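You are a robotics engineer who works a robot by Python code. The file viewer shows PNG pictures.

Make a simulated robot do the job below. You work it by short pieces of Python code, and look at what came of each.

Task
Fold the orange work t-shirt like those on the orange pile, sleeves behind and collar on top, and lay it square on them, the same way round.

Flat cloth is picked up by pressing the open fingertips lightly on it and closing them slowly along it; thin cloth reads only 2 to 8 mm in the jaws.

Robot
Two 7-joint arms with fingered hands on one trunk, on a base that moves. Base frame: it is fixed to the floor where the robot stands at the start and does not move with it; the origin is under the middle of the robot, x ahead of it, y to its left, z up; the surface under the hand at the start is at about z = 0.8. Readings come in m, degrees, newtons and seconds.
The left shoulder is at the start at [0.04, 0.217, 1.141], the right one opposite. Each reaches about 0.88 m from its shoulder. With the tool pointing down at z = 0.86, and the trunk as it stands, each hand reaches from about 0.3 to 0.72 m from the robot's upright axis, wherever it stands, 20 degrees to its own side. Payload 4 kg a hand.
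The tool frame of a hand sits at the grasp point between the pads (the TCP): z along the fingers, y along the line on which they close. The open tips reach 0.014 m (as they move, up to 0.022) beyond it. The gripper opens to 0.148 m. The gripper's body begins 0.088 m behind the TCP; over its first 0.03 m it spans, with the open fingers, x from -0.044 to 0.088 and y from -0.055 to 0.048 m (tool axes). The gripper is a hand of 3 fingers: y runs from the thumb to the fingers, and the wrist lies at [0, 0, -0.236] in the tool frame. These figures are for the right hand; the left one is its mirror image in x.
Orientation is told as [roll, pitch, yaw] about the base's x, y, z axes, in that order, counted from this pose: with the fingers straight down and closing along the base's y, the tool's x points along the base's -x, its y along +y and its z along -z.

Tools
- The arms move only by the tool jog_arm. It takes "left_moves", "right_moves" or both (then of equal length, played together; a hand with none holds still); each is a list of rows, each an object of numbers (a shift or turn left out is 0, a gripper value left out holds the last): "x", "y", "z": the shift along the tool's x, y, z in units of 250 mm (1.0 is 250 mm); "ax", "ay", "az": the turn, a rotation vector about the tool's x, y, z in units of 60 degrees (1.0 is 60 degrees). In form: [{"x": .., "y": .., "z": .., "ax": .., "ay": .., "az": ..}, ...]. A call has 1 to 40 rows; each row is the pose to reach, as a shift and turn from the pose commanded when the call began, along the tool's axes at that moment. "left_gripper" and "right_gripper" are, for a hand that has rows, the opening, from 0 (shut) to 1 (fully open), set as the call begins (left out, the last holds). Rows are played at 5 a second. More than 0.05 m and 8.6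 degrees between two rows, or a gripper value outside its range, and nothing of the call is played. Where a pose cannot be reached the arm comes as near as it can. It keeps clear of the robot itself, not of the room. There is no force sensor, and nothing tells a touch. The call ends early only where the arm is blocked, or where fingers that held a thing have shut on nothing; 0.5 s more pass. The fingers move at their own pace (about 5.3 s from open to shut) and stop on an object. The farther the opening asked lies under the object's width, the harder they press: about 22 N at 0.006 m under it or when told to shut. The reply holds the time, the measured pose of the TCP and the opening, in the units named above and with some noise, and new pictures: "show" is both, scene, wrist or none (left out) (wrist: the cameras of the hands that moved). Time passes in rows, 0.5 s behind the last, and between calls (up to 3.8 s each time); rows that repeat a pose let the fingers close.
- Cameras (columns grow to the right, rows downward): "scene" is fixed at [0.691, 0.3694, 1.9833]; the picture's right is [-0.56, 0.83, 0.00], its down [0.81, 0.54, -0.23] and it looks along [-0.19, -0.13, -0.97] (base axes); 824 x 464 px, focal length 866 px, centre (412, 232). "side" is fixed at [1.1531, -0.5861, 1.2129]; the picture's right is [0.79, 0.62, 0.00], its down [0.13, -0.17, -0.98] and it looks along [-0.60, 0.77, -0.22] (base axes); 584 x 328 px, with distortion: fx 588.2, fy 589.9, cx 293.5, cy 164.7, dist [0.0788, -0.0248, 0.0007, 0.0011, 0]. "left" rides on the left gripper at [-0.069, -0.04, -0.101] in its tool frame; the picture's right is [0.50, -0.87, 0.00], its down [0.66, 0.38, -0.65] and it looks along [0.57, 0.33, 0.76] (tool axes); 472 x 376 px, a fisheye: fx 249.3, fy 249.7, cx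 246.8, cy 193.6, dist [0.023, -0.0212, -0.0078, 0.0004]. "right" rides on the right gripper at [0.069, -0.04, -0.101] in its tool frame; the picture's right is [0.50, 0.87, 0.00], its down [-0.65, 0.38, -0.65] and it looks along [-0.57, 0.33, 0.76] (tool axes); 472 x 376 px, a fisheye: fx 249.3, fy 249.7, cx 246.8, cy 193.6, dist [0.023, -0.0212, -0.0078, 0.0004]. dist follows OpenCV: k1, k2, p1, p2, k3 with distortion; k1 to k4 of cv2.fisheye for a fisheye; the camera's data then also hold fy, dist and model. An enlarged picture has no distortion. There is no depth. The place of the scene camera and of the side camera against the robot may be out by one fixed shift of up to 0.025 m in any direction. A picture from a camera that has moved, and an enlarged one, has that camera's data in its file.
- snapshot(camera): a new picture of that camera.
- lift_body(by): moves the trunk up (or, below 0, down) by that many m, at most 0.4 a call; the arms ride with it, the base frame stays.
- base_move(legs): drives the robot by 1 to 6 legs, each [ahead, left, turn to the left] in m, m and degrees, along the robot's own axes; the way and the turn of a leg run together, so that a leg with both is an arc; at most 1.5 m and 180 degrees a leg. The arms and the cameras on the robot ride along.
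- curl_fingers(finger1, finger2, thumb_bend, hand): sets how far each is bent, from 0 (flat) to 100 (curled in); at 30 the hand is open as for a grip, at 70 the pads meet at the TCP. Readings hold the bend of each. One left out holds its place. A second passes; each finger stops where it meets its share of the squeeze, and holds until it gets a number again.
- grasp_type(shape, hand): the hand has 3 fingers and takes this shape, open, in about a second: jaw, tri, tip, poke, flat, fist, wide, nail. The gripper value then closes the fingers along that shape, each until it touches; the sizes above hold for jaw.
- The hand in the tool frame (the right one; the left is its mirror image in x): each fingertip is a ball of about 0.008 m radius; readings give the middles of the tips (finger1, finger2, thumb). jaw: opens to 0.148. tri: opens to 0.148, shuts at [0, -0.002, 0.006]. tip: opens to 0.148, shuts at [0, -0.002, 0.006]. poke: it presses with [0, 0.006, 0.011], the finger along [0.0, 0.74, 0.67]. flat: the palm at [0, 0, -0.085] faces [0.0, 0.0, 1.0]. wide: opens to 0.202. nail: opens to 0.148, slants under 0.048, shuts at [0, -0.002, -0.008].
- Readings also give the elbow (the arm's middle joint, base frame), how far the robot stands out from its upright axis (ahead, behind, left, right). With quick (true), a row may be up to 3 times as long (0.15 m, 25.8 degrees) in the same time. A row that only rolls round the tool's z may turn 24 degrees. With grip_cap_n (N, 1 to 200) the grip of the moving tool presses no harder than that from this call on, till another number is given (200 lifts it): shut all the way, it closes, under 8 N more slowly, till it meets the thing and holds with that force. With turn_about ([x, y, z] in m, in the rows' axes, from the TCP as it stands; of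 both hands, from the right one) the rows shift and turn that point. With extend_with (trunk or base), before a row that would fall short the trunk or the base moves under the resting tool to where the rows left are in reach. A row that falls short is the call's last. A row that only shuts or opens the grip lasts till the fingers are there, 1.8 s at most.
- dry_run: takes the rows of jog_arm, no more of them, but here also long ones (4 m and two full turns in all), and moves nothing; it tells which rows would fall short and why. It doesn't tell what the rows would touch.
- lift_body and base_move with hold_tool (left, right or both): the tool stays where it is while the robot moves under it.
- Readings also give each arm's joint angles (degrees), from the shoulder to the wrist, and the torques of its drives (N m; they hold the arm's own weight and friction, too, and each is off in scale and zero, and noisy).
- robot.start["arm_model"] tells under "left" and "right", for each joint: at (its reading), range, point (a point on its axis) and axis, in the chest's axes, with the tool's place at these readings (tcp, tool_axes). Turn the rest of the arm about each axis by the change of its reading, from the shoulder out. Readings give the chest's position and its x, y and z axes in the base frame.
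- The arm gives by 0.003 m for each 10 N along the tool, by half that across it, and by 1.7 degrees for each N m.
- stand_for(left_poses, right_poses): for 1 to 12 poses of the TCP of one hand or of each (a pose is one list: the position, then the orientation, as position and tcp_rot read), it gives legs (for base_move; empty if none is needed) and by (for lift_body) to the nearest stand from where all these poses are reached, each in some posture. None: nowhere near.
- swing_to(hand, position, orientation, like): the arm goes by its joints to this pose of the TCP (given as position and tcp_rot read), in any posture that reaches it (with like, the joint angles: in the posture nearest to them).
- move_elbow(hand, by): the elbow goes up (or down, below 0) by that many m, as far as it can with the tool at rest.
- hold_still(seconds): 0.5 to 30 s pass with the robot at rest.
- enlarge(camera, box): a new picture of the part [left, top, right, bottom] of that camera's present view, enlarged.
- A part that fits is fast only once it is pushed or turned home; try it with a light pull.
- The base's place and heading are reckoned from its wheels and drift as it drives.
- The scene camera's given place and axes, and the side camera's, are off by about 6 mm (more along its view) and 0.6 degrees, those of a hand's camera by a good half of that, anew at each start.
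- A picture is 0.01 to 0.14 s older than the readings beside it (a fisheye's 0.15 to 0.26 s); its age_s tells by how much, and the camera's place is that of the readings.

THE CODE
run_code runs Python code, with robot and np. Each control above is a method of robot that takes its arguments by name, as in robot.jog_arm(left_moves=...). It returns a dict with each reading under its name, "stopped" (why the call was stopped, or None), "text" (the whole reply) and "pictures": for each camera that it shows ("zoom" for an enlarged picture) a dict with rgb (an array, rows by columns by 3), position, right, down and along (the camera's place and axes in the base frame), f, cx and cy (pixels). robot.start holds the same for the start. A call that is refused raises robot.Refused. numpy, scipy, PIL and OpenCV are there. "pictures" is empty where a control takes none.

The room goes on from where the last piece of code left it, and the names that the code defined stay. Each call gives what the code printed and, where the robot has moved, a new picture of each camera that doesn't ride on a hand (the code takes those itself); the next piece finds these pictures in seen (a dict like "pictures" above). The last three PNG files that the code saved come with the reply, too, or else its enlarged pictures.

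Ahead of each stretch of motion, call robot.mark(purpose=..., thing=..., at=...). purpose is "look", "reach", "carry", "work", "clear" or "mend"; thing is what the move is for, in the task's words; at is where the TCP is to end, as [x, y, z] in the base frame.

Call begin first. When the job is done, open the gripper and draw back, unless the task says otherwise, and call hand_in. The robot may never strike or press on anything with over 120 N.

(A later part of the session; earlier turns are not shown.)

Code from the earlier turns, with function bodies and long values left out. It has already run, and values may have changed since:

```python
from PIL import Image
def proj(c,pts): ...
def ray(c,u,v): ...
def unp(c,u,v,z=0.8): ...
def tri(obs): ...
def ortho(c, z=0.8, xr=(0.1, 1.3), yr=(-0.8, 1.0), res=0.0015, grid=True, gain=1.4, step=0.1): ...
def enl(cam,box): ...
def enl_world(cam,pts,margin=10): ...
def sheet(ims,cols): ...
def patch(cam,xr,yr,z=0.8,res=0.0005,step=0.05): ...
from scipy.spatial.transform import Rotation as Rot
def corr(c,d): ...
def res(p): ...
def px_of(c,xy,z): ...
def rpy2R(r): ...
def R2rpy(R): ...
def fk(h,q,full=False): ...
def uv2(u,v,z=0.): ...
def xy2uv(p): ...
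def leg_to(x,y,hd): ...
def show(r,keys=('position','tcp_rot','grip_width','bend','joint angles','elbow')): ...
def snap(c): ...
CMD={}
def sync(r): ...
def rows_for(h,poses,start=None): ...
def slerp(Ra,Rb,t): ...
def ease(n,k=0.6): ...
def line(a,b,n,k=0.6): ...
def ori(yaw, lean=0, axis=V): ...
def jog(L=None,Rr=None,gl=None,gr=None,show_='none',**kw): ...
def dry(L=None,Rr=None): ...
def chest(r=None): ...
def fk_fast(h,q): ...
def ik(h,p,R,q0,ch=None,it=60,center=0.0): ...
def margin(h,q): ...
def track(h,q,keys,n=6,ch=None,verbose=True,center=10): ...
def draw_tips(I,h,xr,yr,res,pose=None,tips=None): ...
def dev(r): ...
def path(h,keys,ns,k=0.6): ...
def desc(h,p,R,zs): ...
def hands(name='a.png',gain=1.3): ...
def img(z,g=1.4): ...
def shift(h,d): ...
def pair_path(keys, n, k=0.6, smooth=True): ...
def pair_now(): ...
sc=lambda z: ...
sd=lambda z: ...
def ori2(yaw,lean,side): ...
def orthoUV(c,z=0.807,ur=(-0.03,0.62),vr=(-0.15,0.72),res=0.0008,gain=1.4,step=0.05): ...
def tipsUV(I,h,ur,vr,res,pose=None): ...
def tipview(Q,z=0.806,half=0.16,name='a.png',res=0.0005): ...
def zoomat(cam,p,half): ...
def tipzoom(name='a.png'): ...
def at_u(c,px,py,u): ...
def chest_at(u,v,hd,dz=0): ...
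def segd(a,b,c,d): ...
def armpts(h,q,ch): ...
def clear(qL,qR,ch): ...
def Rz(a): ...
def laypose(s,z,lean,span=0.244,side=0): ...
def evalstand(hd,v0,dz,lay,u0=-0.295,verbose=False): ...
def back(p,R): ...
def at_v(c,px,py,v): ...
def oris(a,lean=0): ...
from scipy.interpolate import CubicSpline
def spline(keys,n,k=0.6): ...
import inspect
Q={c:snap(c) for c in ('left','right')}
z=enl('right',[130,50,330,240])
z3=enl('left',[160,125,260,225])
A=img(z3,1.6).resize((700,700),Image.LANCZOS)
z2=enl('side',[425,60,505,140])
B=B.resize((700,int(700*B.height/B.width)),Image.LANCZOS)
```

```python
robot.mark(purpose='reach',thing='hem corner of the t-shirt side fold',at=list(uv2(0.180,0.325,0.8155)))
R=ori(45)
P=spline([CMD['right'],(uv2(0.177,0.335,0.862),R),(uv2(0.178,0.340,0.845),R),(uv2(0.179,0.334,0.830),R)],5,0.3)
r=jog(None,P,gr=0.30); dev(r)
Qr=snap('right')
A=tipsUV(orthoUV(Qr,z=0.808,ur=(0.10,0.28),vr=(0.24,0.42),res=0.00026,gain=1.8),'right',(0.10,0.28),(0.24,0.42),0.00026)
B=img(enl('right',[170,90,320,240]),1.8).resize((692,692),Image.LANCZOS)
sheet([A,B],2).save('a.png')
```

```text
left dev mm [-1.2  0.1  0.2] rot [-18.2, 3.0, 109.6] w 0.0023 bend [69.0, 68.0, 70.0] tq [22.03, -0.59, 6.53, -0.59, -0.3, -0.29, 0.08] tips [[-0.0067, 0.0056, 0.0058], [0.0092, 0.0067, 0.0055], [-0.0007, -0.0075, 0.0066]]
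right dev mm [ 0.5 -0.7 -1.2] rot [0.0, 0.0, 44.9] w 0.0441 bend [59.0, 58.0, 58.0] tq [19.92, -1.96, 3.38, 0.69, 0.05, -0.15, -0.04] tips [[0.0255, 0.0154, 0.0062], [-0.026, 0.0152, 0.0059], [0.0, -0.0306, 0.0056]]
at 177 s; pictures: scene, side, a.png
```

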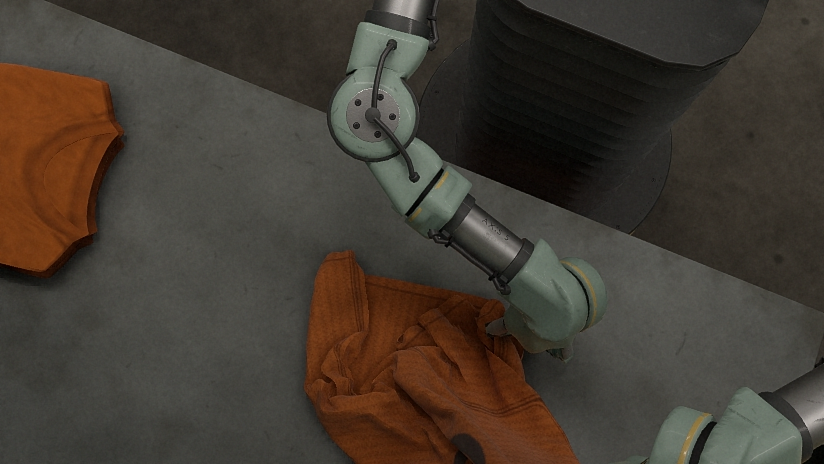

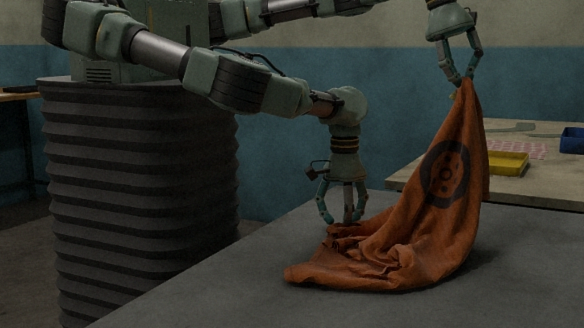

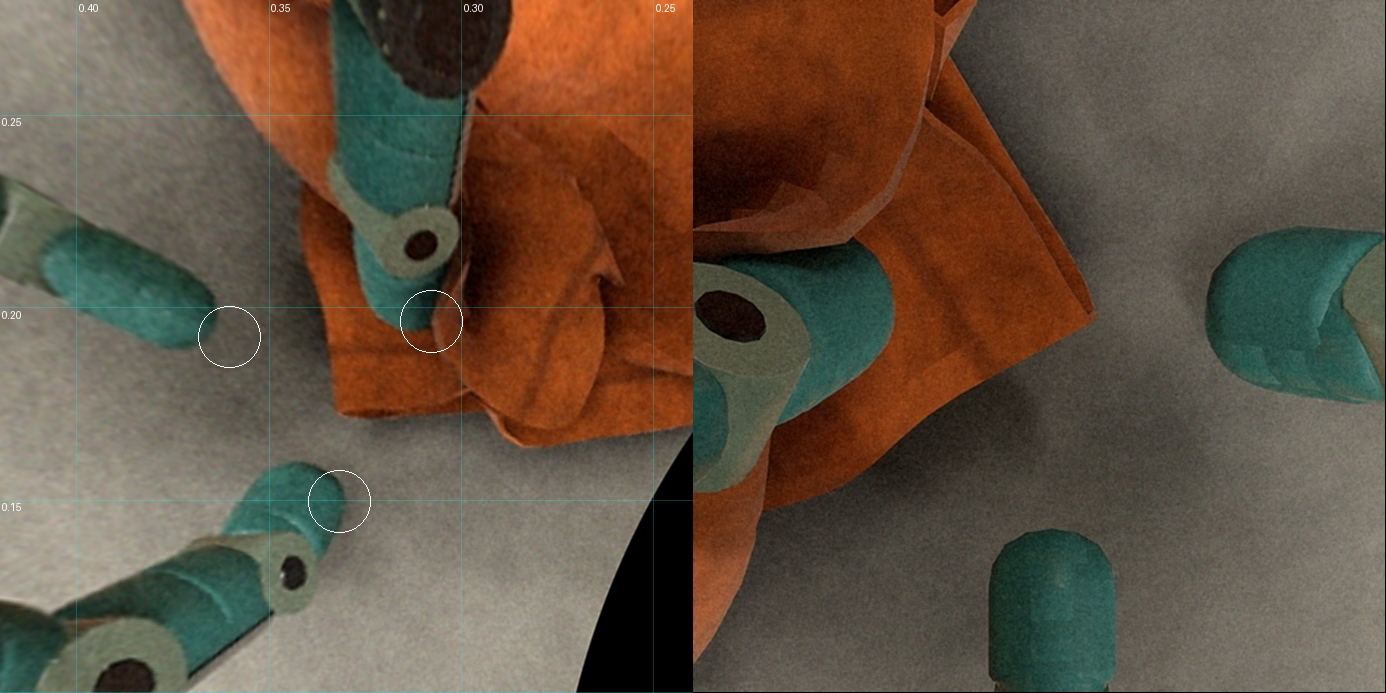

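```python
R=ori(45)
P=[(uv2(0.180,0.327,0.825),R),(uv2(0.180,0.322,0.820),R),(uv2(0.180,0.321,0.8165),R),(uv2(0.180,0.321,0.8150),R)]
r=jog(None,P); dev(r)
img(enl('right',[170,90,320,240]),1.8).resize((692,692),Image.LANCZOS).save('a.png')
```

```text
left dev mm [-1.6  0.2  0.4] rot [-18.2, 3.0, 109.6] w 0.0023 bend [69.0, 68.0, 70.0] tq [21.78, -0.43, 6.64, -1.07, -0.27, -0.26, 0.07] tips [[-0.0067, 0.0056, 0.0058], [0.0092, 0.0067, 0.0055], [-0.0007, -0.0075, 0.0066]]
right dev mm [ 1.3 -0.1  2.4] rot [-0.2, -0.2, 45.0] w 0.0441 bend [59.0, 58.0, 58.0] tq [16.32, -2.2, 1.94, 0.4, 0.31, 0.06, 0.03] tips [[0.0255, 0.0154, 0.0062], [-0.026, 0.0152, 0.0059], [-0.0002, -0.0292, 0.0046]]
at 178 s; pictures: scene, side, a.png
```

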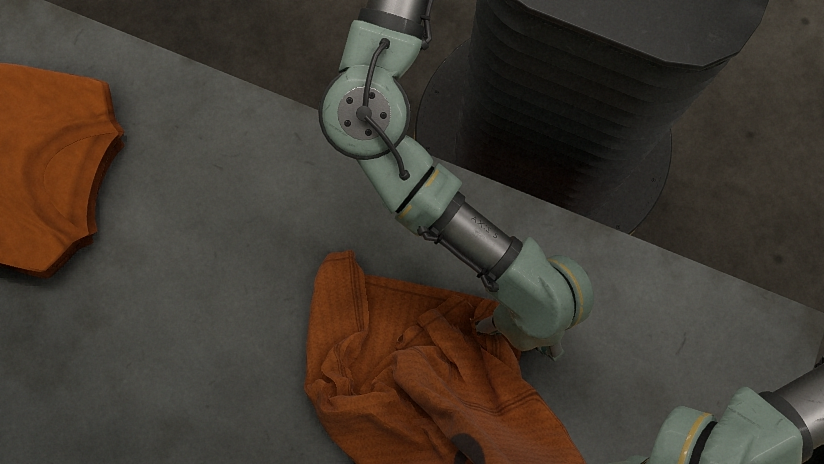

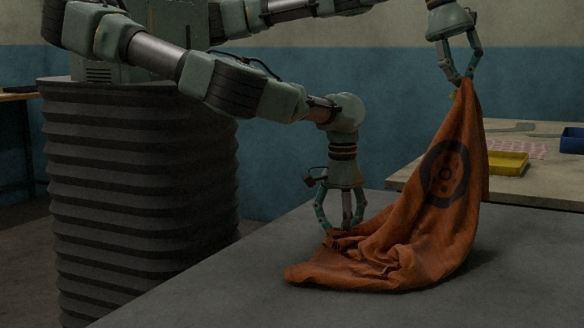

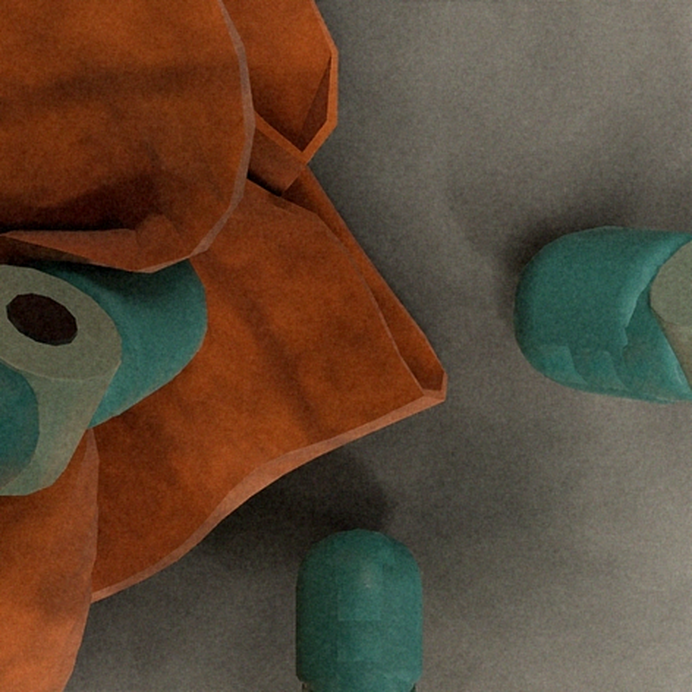

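```python
R=ori(45)
P=line(CMD['right'],(uv2(0.192,0.321,0.8150),R),9,0.3); P=P+[P[-1]]*3
r=jog(None,P,gr=0.0); dev(r)
img(enl('right',[170,90,320,240]),1.8).resize((692,692),Image.LANCZOS).save('a.png')
```

```text
left dev mm [-1.5 -0.   0.4] rot [-18.2, 3.0, 109.6] w 0.0023 bend [69.0, 68.0, 70.0] tq [22.36, 0.05, 6.7, -0.75, -0.26, -0.28, 0.06] tips [[-0.0067, 0.0056, 0.0058], [0.0092, 0.0067, 0.0055], [-0.0007, -0.0075, 0.0066]]
right dev mm [-0.1 -0.5  2. ] rot [0.0, -0.1, 44.9] w 0.002 bend [70.0, 69.0, 68.0] tq [18.27, -1.42, 2.58, 0.4, -0.38, -0.26, -0.02] tips [[0.0068, 0.0013, 0.0063], [-0.0083, 0.004, 0.0066], [-0.0005, -0.0101, 0.0047]]
at 182 s; pictures: scene, side, a.png
```

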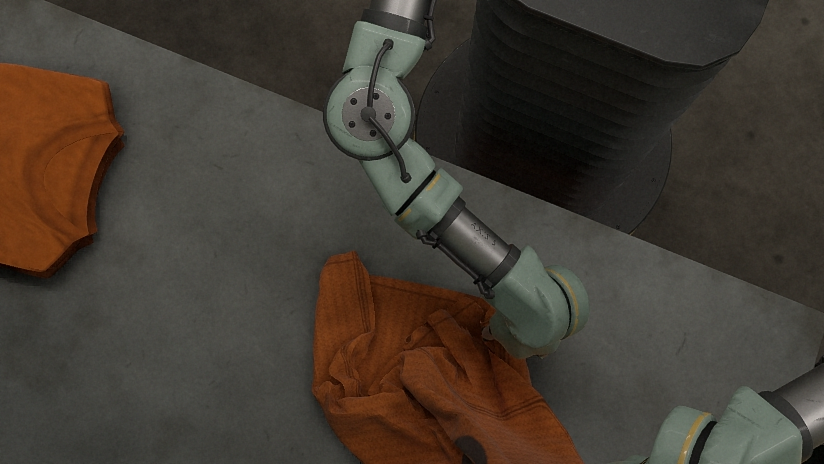

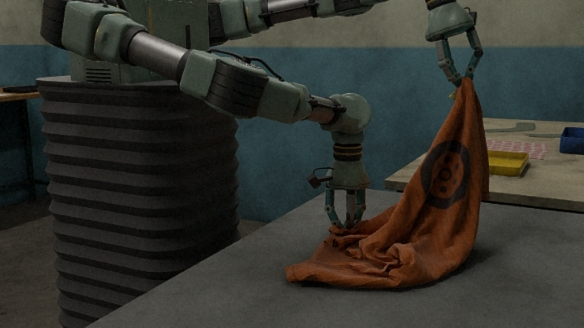

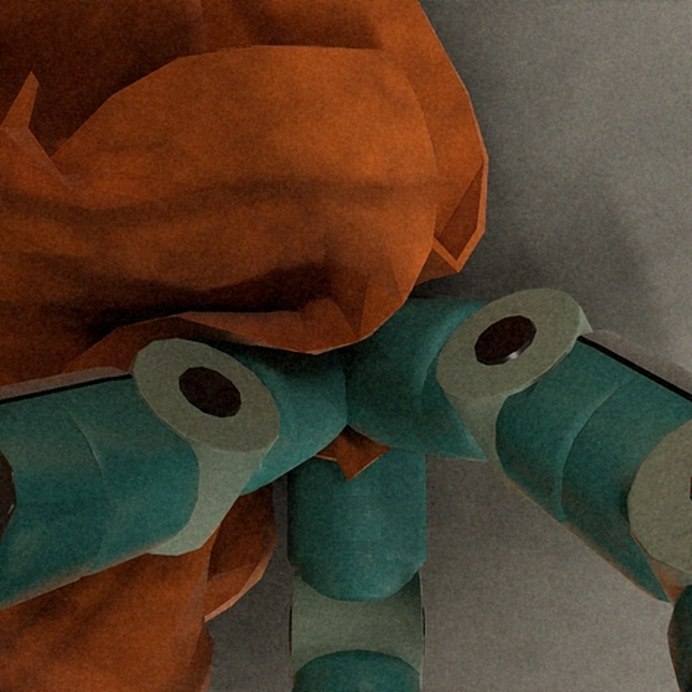

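```python
def two(KL,KR,n,k=0.6):
    # keys at equal parameter steps
    def one(K):
        s=np.linspace(0,1,len(K)); f=CubicSpline(s,np.array([q[0] for q in K]),bc_type='natural'); out=[]
        for t in np.clip(ease(n,k),0,1):
            i=min(np.searchsorted(s,t,side='right')-1,len(s)-2); out.append((f(t),slerp(K[i][1],K[i+1][1],(t-s[i])/(s[i+1]-s[i]))))
        return out
    return one(KL),one(KR)
def steps(P,h):
    a=[CMD[h]]+list(P)
    return max(np.linalg.norm(a[i+1][0]-a[i][0]) for i in range(len(P))), max(np.degrees(Rot.from_matrix(a[i+1][1]@a[i][1].T).magnitude()) for i in range(len(P)))
KL=[CMD['left'],(uv2(0.385,0.455,1.16),ori(104,19)),(uv2(0.36,0.50,1.22),ori(92,22)),(uv2(0.33,0.545,1.285),ori(80,24)),(uv2(0.305,0.57,1.34),ori(71,25))]
KR=[CMD['right'],(uv2(0.20,0.285,0.95),ori(58,4)),(uv2(0.225,0.19,1.095),ori(84,12)),(uv2(0.265,0.08,1.225),ori(110,20)),(uv2(0.305,-0.02,1.34),ori(131,25))]
L,Rr=two(KL,KR,26)
print(steps(L,'left'),steps(Rr,'right'),[round(np.linalg.norm(a[0]-b[0]),3) for a,b in zip(L,Rr)])
d=dry(L,Rr); print(d['text'][:1500])
```

```text
(np.float64(0.021908340908056424), np.float64(3.033347541468132)) (np.float64(0.044925123740541945), np.float64(6.666767674359977)) [np.float64(0.382), np.float64(0.377), np.float64(0.371), np.float64(0.365), np.float64(0.357), np.float64(0.349), np.float64(0.34), np.float64(0.332), np.float64(0.326), np.float64(0.324), np.float64(0.329), np.float64(0.341), np.float64(0.36), np.float64(0.385), np.float64(0.411), np.float64(0.439), np.float64(0.465), np.float64(0.488), np.float64(0.509), np.float64(0.527), np.float64(0.542), np.float64(0.555), np.float64(0.566), np.float64(0.575), np.float64(0.583), np.float64(0.59)]
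every row is in reach
left fingertips at the last pose, as now bent (base frame): [[0.544, 0.695, 1.334], [0.538, 0.68, 1.331], [0.554, 0.684, 1.338]]
right fingertips at the last pose, as now bent (base frame): [[0.664, 0.102, 1.335], [0.653, 0.111, 1.33], [0.666, 0.114, 1.339]]
at 182 s; pictures: scene, side
```

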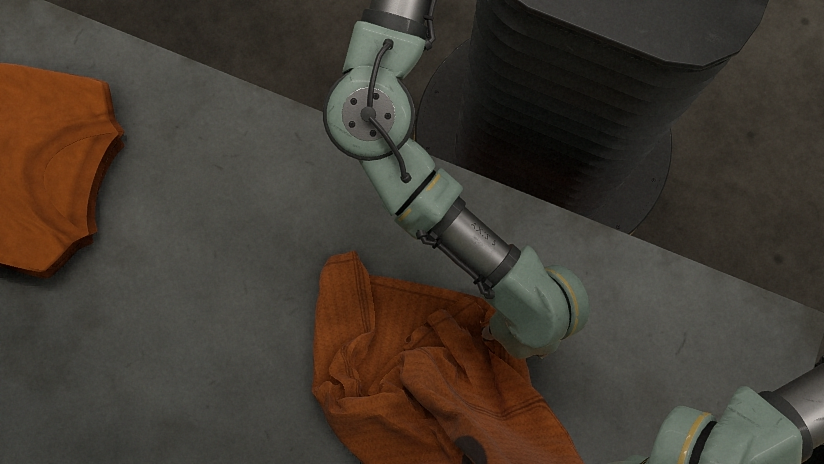

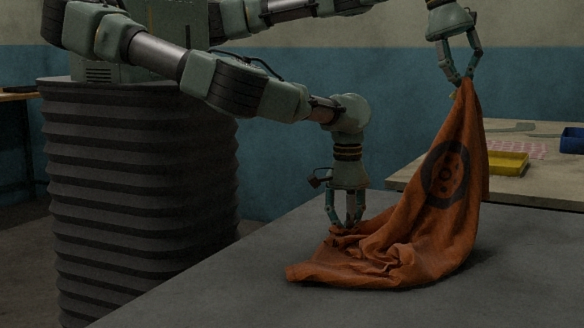

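```python
robot.mark(purpose='work',thing='t-shirt: hang it from the side fold line',at=list(uv2(0.305,-0.02,1.34)))
r=jog(L,Rr); dev(r); show(r)
Q=hands('a.png')
```

```text
left dev mm [-1.6 -0.2  0. ] rot [-22.0, -12.1, 73.6] w 0.0023 bend [70.0, 68.0, 70.0] tq [17.54, -3.84, 5.99, -1.92, -0.49, -0.36, 0.04] tips [[-0.0058, 0.0073, 0.0055], [0.0104, 0.0059, 0.0057], [-0.0007, -0.0075, 0.0066]]
right dev mm [-0.9 -1.  -0.2] rot [-21.9, 12.6, 128.8] w 0.002 bend [71.0, 69.0, 68.0] tq [17.47, -5.93, 2.98, -4.02, -0.54, -0.46, 0.01] tips [[0.0057, 0.0004, 0.0062], [-0.0083, 0.004, 0.0066], [-0.0005, -0.0101, 0.0047]]
stopped None clock 188.2 base [0.0119, 0.2657, 11.1] chest [0.0153, 0.266, 1.242]
left position=[0.5444, 0.6866, 1.34] tcp_rot=[-22.0, -12.1, 73.6] grip_width=0.0023 bend=[70.0, 68.0, 70.0] joint angles=[129.1, 39.5, -99.6, 69.9, -117.4, 114.2, -37.5] elbow=[0.204, 0.735, 1.427]
right position=[0.6577, 0.1066, 1.3398] tcp_rot=[-21.9, 12.6, 128.8] grip_width=0.002 bend=[71.0, 69.0, 68.0] joint angles=[132.8, 35.6, -107.1, 71.5, -108.8, 107.3, -31.1] elbow=[0.36, -0.082, 1.448]
at 189 s; pictures: scene, side, a.png
```

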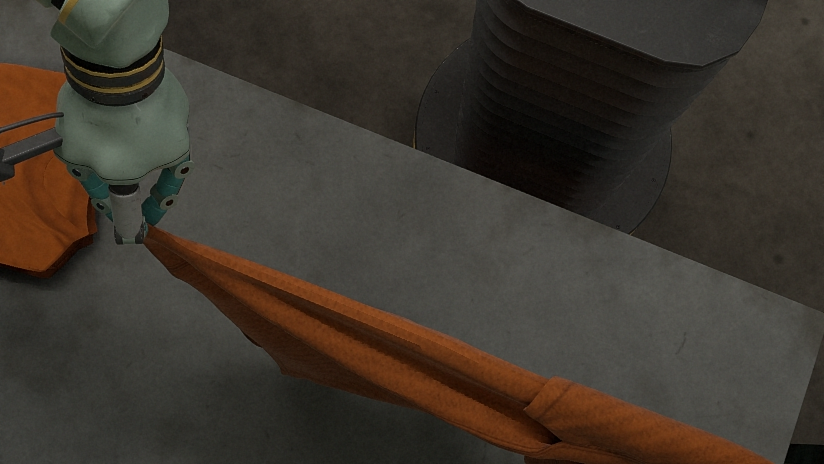

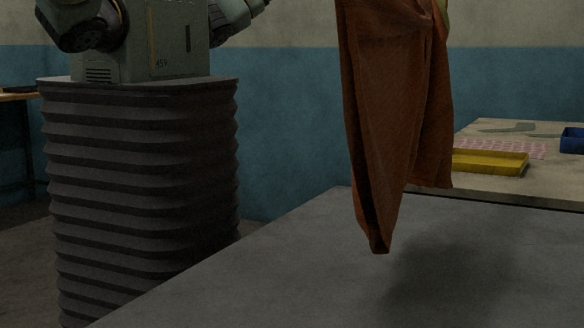

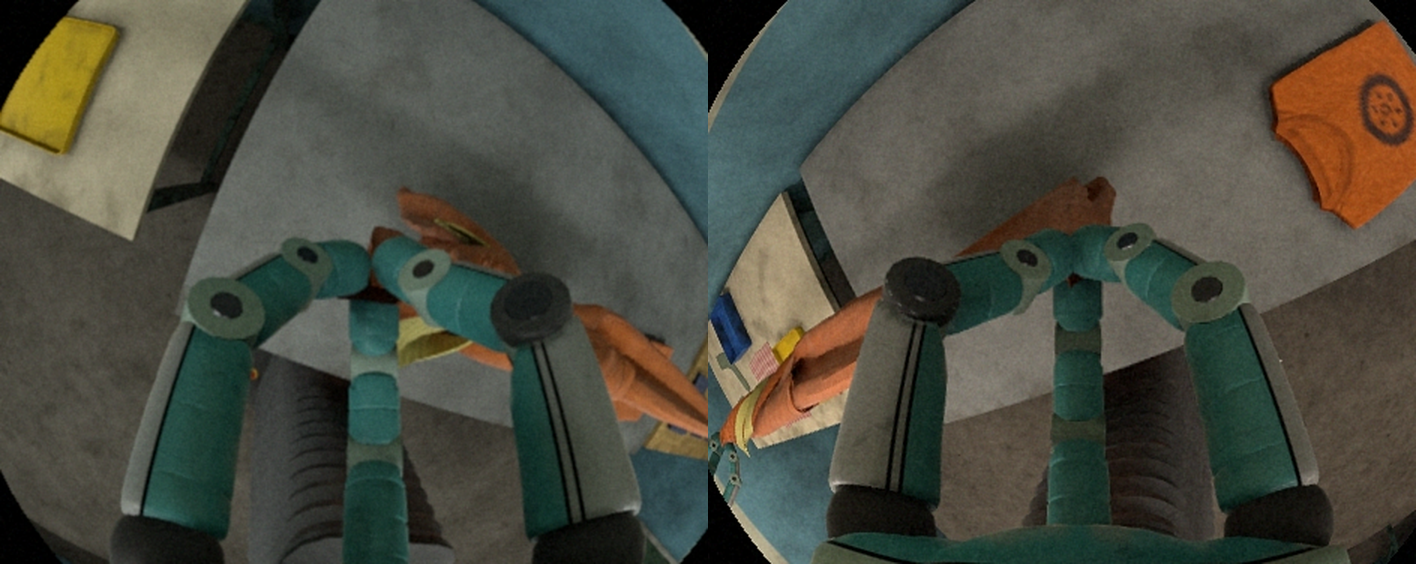

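```python
A=img(enl('scene',[400,290,824,464]),1.6); A.save('a.png')
B=img(enl('right',[0,150,190,340]),1.4).resize((760,760),Image.LANCZOS); C=img(enl('left',[240,110,472,342]),1.4).resize((760,760),Image.LANCZOS)
sheet([B,C],2).save('b.png')
D=img(enl('side',[250,0,520,270]),2.2); D.resize((D.width*2,D.height*2),Image.LANCZOS).save('c.png')
```

```text
at 190 s; pictures: a.png, b.png, c.png
```

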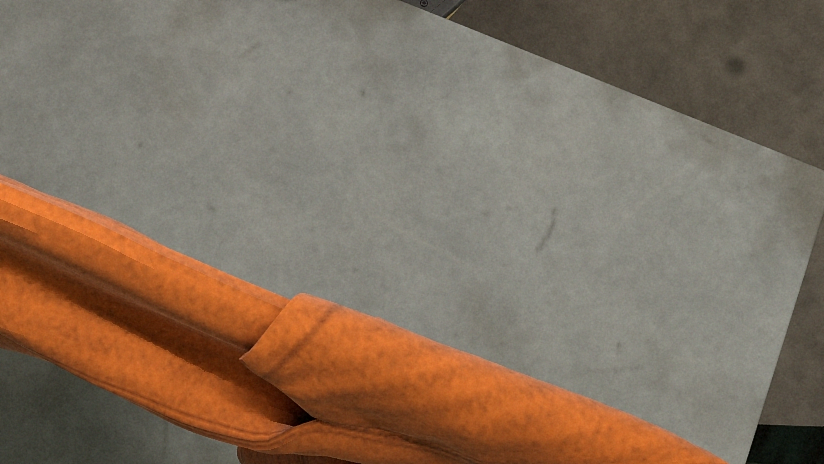

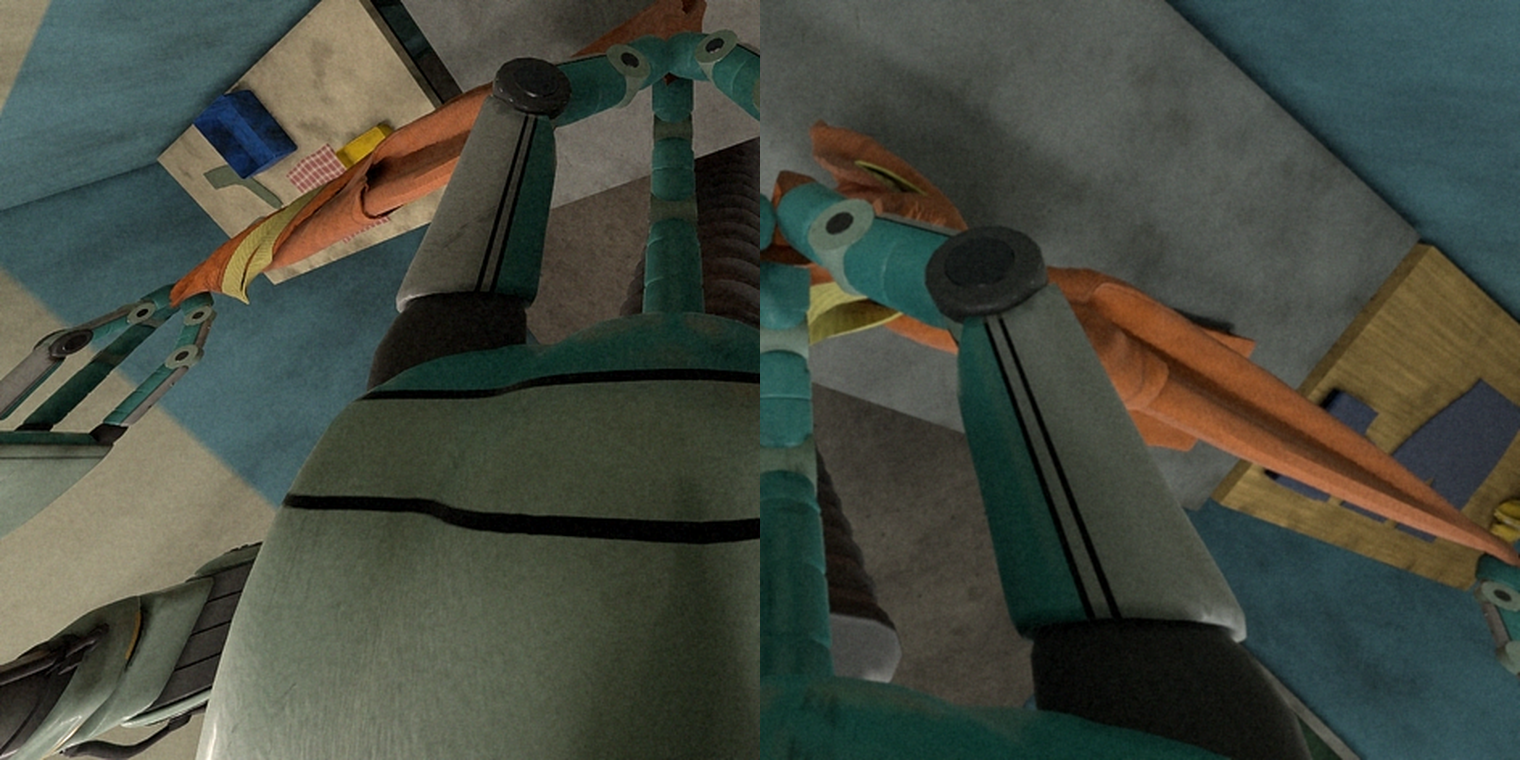

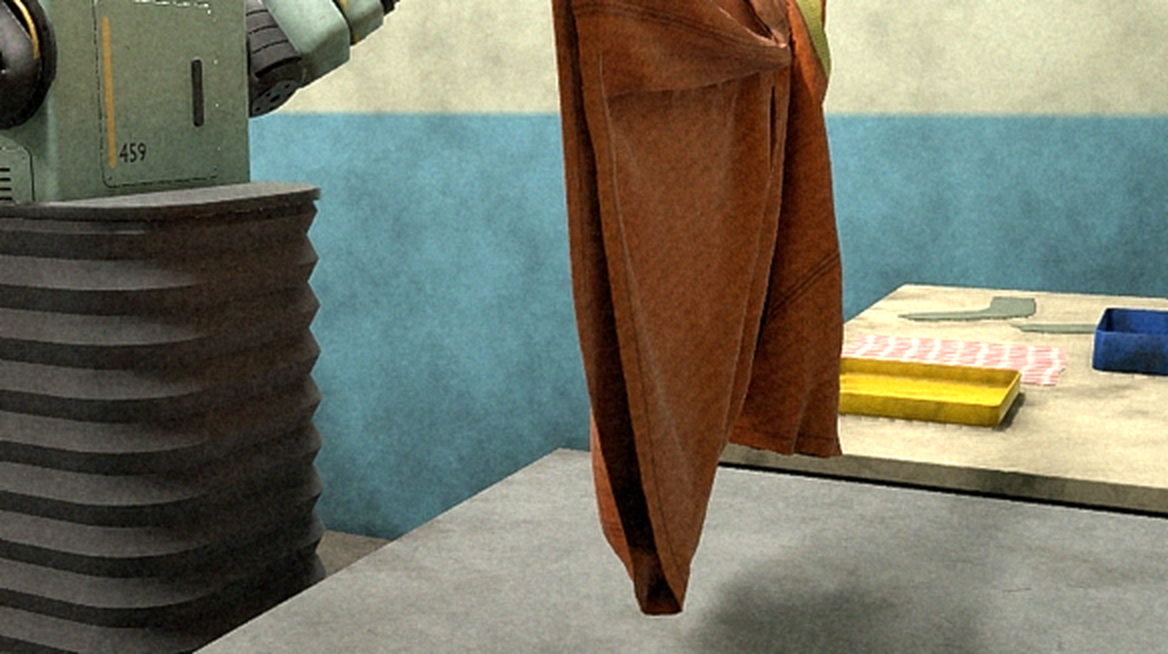

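```python
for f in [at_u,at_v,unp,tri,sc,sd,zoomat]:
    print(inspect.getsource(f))
S=sd(); C=sc()
for nm,px in [('hem low',(379,253)),('cuff a',(452,188)),('cuff b',(408,183)),('flap corner',(433,18)),('collar low',(448,35))]:
    p=at_u(S,px,0.305); print(nm,p)
```

```text
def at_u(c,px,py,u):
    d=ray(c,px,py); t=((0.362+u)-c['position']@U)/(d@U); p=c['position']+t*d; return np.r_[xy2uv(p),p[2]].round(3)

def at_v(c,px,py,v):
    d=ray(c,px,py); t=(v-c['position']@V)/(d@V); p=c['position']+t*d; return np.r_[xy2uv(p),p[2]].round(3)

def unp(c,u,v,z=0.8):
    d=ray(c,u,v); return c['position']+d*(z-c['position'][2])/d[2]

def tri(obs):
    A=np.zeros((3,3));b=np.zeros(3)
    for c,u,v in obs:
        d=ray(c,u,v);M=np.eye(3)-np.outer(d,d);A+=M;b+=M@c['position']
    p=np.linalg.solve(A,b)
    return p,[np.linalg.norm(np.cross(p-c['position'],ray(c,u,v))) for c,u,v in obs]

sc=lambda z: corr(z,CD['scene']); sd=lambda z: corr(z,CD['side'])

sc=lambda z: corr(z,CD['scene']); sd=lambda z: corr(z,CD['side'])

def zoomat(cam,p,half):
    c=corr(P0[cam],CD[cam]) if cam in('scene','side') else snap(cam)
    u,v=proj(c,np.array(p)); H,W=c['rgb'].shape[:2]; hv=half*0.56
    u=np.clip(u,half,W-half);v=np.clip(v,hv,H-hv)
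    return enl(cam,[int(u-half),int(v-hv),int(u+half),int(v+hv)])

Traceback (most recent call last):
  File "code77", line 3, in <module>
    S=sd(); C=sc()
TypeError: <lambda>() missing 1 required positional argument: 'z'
at 190 s; pictures: none, as the robot has not moved
```

```python
S=sd(snap('side')); C=sc(snap('scene'))
for nm,px in [('hem low',(379,253)),('cuff a',(452,188)),('cuff b',(408,183)),('flap corner',(433,18)),('collar low',(448,35)),('hem top',(336,0))]:
    print(nm,at_u(S,*px,0.305))
for nm,px in [('cuff corner',(524,412)),('cuff top',(555,377)),('armpit',(557,443)),('ridge',(400,312)),('ridge2',(700,428)),('hem',(290,373))]:
    print(nm,[ (xy2uv(unp(C,*px,z)).round(3),z) for z in (1.33,1.28,1.2)])
Q={c:snap(c) for c in ('left','right')}
for h in Q: print(h,xy2uv(Q[h]['position']),Q[h]['position'][2])
A=img(enl('right',[10,190,130,310]),1.5).resize((760,760),Image.LANCZOS); B=img(enl('left',[360,180,472,292]),1.5).resize((760,760),Image.LANCZOS)
sheet([A,B],2).save('a.png')
img(enl('scene',[130,200,600,464]),1.7).save('b.png')
```

```text
hem low [0.305 0.199 0.823]
cuff a [0.305 0.781 0.809]
cuff b [0.305 0.369 0.917]
flap corner [0.305 0.505 1.247]
collar low [0.305 0.646 1.211]
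hem top [ 0.305 -0.01   1.262]
cuff corner [(array([0.326, 0.31 ]), 1.33), (array([0.322, 0.315]), 1.28), (array([0.316, 0.324]), 1.2)]
cuff top [(array([0.292, 0.322]), 1.33), (array([0.286, 0.328]), 1.28), (array([0.276, 0.338]), 1.2)]
armpit [(array([0.337, 0.341]), 1.33), (array([0.334, 0.348]), 1.28), (array([0.33 , 0.361]), 1.2)]
ridge [(array([0.293, 0.195]), 1.33), (array([0.287, 0.191]), 1.28), (array([0.277, 0.186]), 1.2)]
ridge2 [(array([0.285, 0.435]), 1.33), (array([0.278, 0.45 ]), 1.28), (array([0.268, 0.473]), 1.2)]
hem [(array([0.368, 0.137]), 1.33), (array([0.368, 0.129]), 1.28), (array([0.367, 0.117]), 1.2)]
left [0.32270447 0.61016263] 1.4598
right [ 0.32439011 -0.06037874] 1.4599
at 190 s; pictures: a.png, b.png
```

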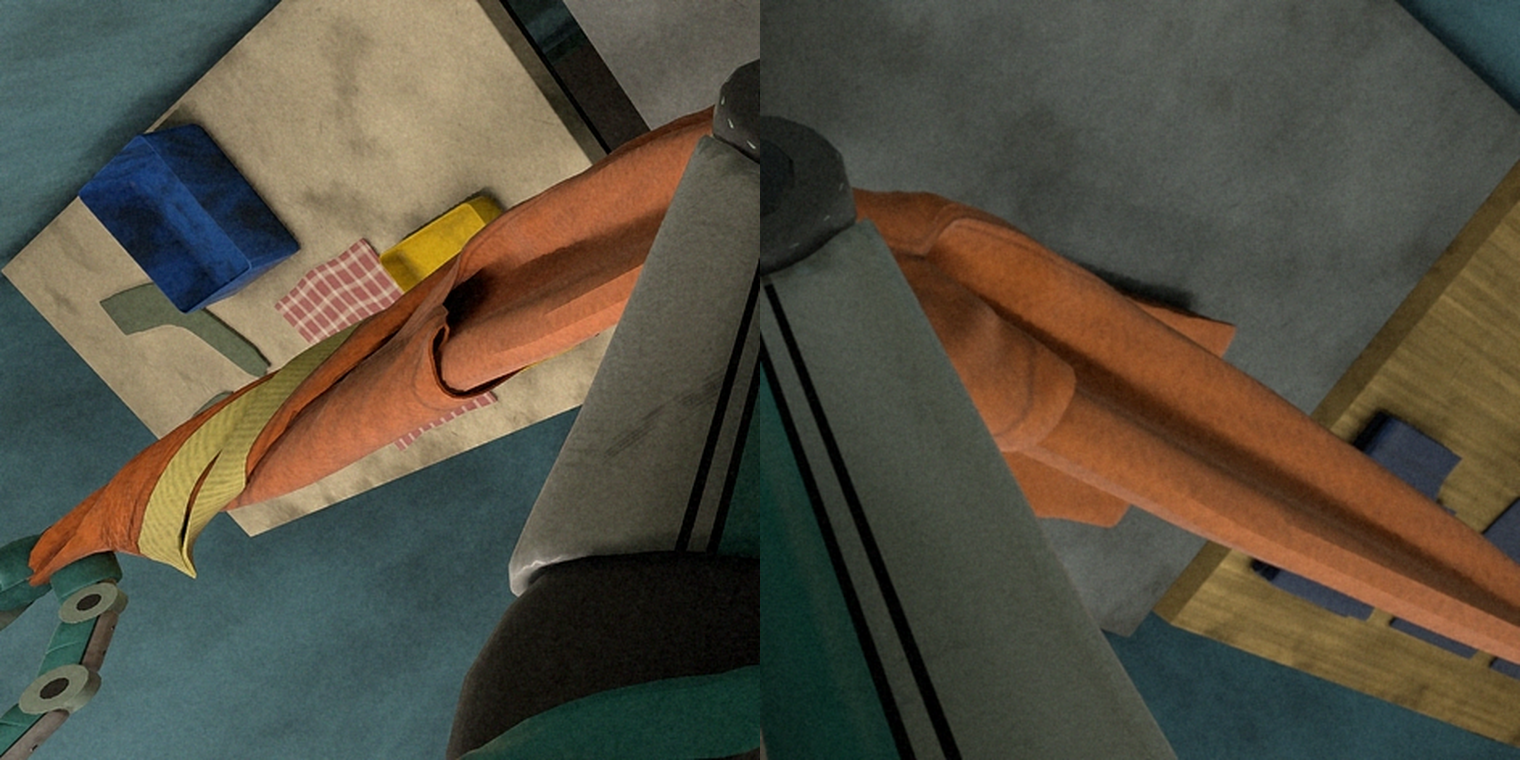

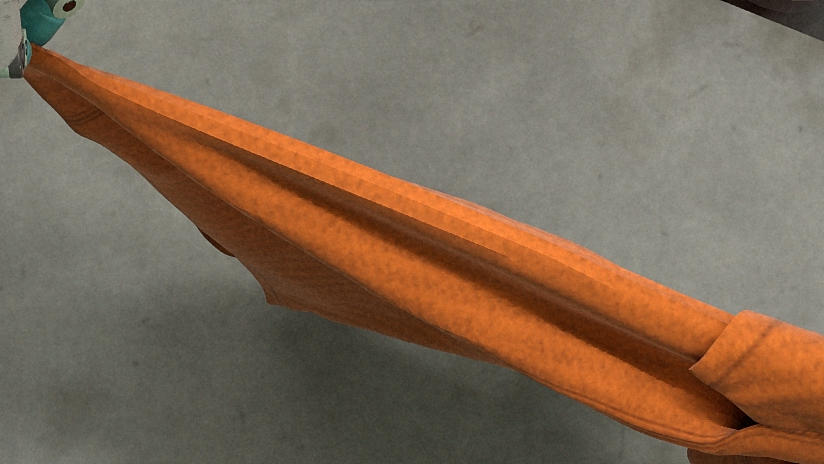

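```python
for h in ('left','right'):
    print(h,[ (j['range']) for j in robot.start['arm_model'][h]['joints']] if 'joints' in robot.start['arm_model'][h] else robot.start['arm_model'][h])
zr=enl('right',[215,100,295,180]); zs=enl('side',[330,170,430,270]); zc=enl('scene',[130,220,350,400])
A=img(zr,1.8); B=img(zs,2.4); Cc=img(zc,2.0)
print(A.size,B.size,Cc.size)
sheet([A,B],2).save('a.png'); Cc.save('b.png')
img(enl('side',[320,0,470,90]),2.4).resize((1168,700),Image.LANCZOS).save('c.png')
```

```text
left {'at': [-17.25, 128.54, 17.68, 123.0, -82.64, 80.56, -73.65], 'range': [[-66.0, 170.0], [-23.0, 147.0], [-147.0, 147.0], [2.0, 144.0], [-164.0, 164.0], [-164.0, 164.0], [-172.0, 172.0]], 'point': [[0.0378, 0.1455, -0.0004], [0.0378, 0.2157, -0.0003], [0.058, 0.3013, 0.065], [0.1344, 0.4955, 0.2158], [0.2193, 0.4601, 0.197], [0.3557, 0.3497, 0.1271], [0.3559, 0.3497, 0.0721]], 'axis': [[0.0, -1.0, -0.0008], [0.9556, 0.0002, -0.2948], [-0.1837, -0.7817, -0.596], [0.0705, 0.5943, -0.8011], [-0.7222, 0.5844, 0.37], [0.2375, 0.8327, 0.5002], [-0.0036, 0.001, 1.0]], 'slides': [False, False, False, False, False, False, False], 'tcp': [0.3565, 0.3495, -0.1085], 'tool_axes': [[-1.0, -0.0054, -0.0036], [-0.0054, 1.0, -0.0011], [0.0036, -0.001, -1.0]]}
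right {'at': [111.84, 8.93, -85.06, 87.06, -111.21, 122.8, 128.23], 'range': [[-66.0, 170.0], [-23.0, 147.0], [-147.0, 147.0], [2.0, 144.0], [-164.0, 164.0], [-164.0, 164.0], [-172.0, 172.0]], 'point': [[0.0378, -0.1473, -0.0006], [0.0378, -0.2175, -0.0006], [0.1382, -0.2345, 0.0398], [0.3758, -0.2446, 0.1383], [0.4172, -0.1642, 0.1632], [0.4471, 0.02, 0.1929], [0.4472, 0.02, 0.1379]], 'axis': [[0.0, -1.0, -0.0008], [0.3737, 0.0007, -0.9275], [0.9163, -0.1554, 0.3691], [-0.3847, -0.0859, 0.919], [0.1581, 0.9748, 0.1573], [-0.5345, 0.6806, -0.5011], [0.0027, 0.0008, -1.0]], 'slides': [False, False, False, False, False, False, False], 'tcp': [0.4477, 0.0201, -0.0428], 'tool_axes': [[-1.0, 0.0001, -0.0027], [0.0, 1.0, 0.0008], [0.0027, 0.0008, -1.0]]}
(472, 472) (584, 327) (824, 464)
at 190 s; pictures: a.png, b.png, c.png
```

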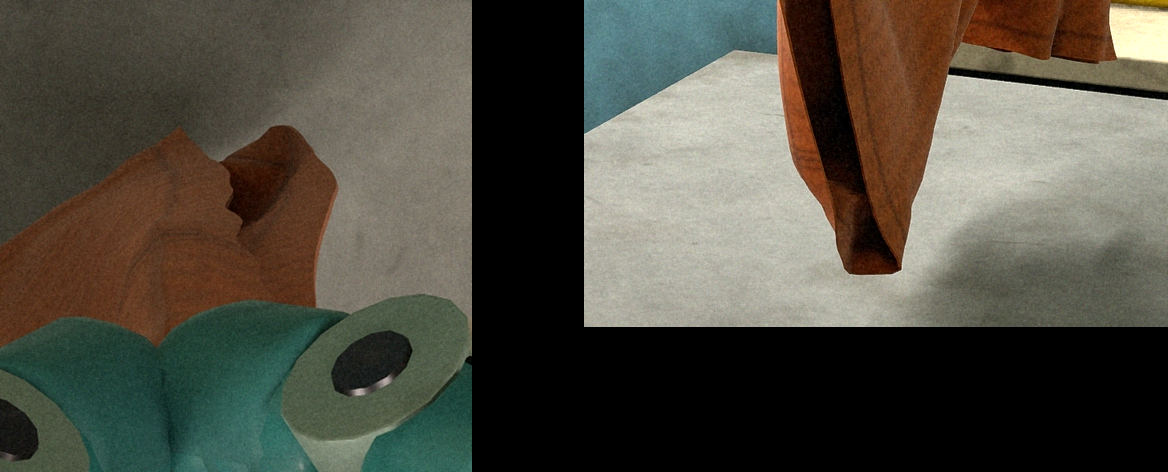

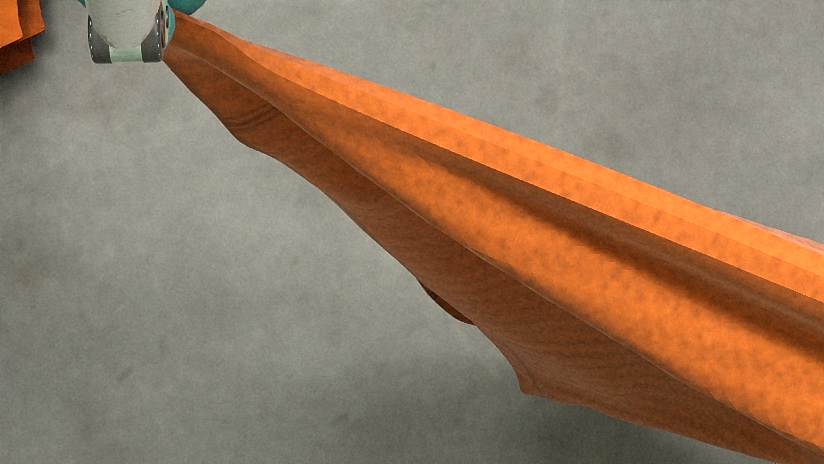

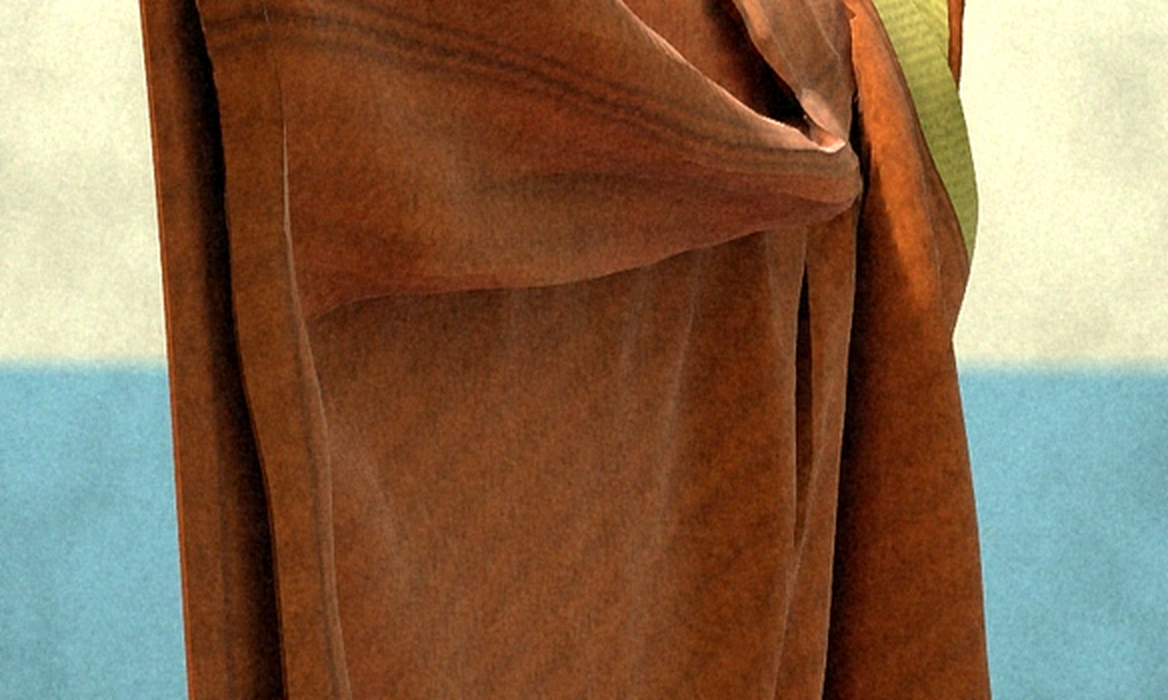

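```python
KL=[CMD['left'],(uv2(0.275,0.50,1.47),ori(66,34)),(uv2(0.245,0.41,1.585),ori(61,43))]
KR=[CMD['right'],(uv2(0.29,0.03,1.21),ori2(116,18,22)),(uv2(0.27,0.13,1.08),ori2(101,10,45))]
L,Rr=two(KL,KR,14)
print(steps(L,'left'),steps(Rr,'right'),[round(float(np.linalg.norm(a[0]-b[0])),3) for a,b in zip(L,Rr)])
d=dry(L,Rr); print(d['text'][:1500])
```

```text
(np.float64(0.03378003219827843), np.float64(2.3233949351793446)) (np.float64(0.035037747171930124), np.float64(7.126374845242831)) [0.584, 0.577, 0.569, 0.559, 0.549, 0.542, 0.537, 0.536, 0.54, 0.547, 0.556, 0.564, 0.572, 0.578]
every row is in reach
left fingertips at the last pose, as now bent (base frame): [[0.517, 0.527, 1.58], [0.512, 0.513, 1.574], [0.525, 0.514, 1.585]]
right fingertips at the last pose, as now bent (base frame): [[0.596, 0.248, 1.071], [0.591, 0.258, 1.08], [0.605, 0.252, 1.077]]
at 190 s; pictures: scene, side
```

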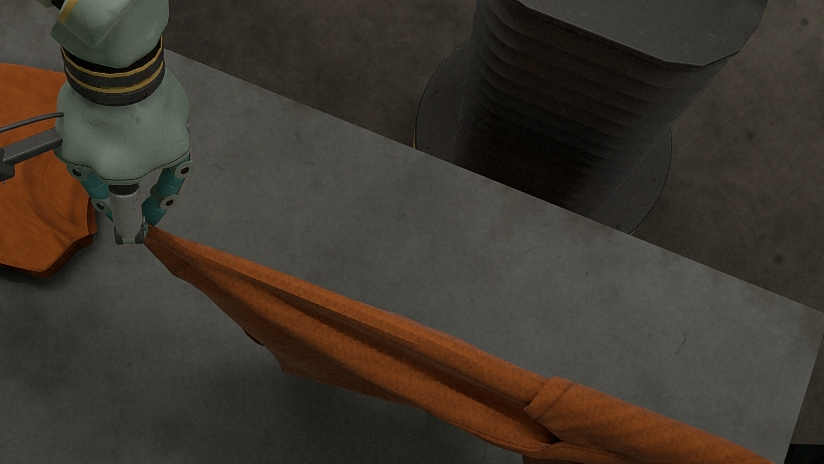

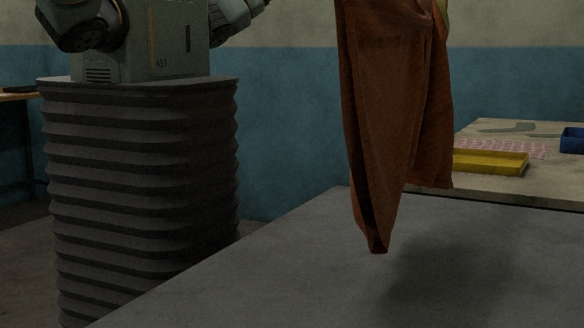

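```python
robot.mark(purpose='mend',thing='t-shirt: let it hang free to untwist and even the hem',at=list(uv2(0.245,0.41,1.595)))
KL=[CMD['left'],(uv2(0.28,0.51,1.45),ori(67,33)),(uv2(0.255,0.435,1.555),ori(63,41))]
KR=[CMD['right'],(uv2(0.295,0.04,1.27),ori2(121,20,15)),(uv2(0.28,0.12,1.19),ori2(110,14,32))]
L,Rr=two(KL,KR,10,0.5)
print(steps(L,'left'),steps(Rr,'right'))
r=jog(L,Rr)
L=line(CMD['left'],(uv2(0.245,0.41,1.595),ori(61,43)),9,0.4)
Rr=[CMD['right']]*2+line(CMD['right'],(uv2(0.27,0.09,1.08),ori2(101,10,48)),7,0.4)
r=jog(L,Rr,gr=0.6); dev(r); show(r)
```

```text
(np.float64(0.03820204112042797), np.float64(2.625154667490809)) (np.float64(0.0315900791969563), np.float64(6.91061532146969))
left dev mm [-1.4 -1.2  0.4] rot [-35.7, -25.8, 69.7] w 0.0023 bend [70.0, 68.0, 70.0] tq [13.84, 0.39, 3.2, -2.43, -0.35, -0.63, 0.1] tips [[-0.0058, 0.0073, 0.0055], [0.0104, 0.0059, 0.0057], [-0.0007, -0.0075, 0.0066]]
right dev mm [-0.1 -0.2 -0.6] rot [-10.2, -48.0, 101.1] w 0.0889 bend [46.0, 46.0, 46.0] tq [17.51, 3.21, 4.59, 0.44, 0.57, -0.42, -0.05] tips [[0.045, 0.026, 0.0065], [-0.0443, 0.026, 0.0056], [-0.0002, -0.0532, 0.006]]
stopped None clock 195.9 base [0.0119, 0.2657, 11.1] chest [0.0153, 0.2651, 1.242]
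left position=[0.5162, 0.5171, 1.5954] tcp_rot=[-35.7, -25.8, 69.7] grip_width=0.0023 bend=[70.0, 68.0, 70.0] joint angles=[150.4, 10.3, -100.8, 37.8, -116.0, 122.5, -54.7] elbow=[0.186, 0.556, 1.556]
right position=[0.6031, 0.2087, 1.0794] tcp_rot=[-10.2, -48.0, 101.1] grip_width=0.0889 bend=[46.0, 46.0, 46.0] joint angles=[81.9, 51.5, -78.3, 90.0, -80.3, 68.6, 14.9] elbow=[0.387, -0.156, 1.212]
at 196 s; pictures: scene, side
```

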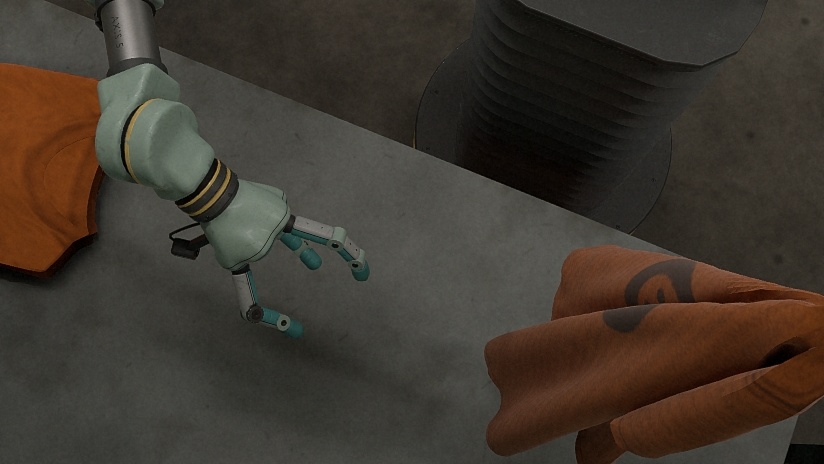

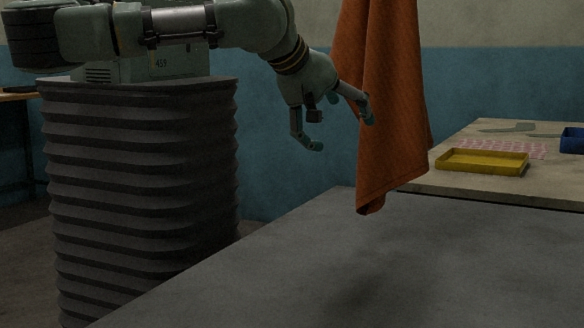

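```python
Q=hands('a.png',1.5)
D=img(enl('side',[250,0,520,290]),2.2); D.resize((D.width*2,D.height*2),Image.LANCZOS).save('b.png')
img(snap('scene'),1.4).save('c.png')
```

```text
at 198 s; pictures: a.png, b.png, c.png
```

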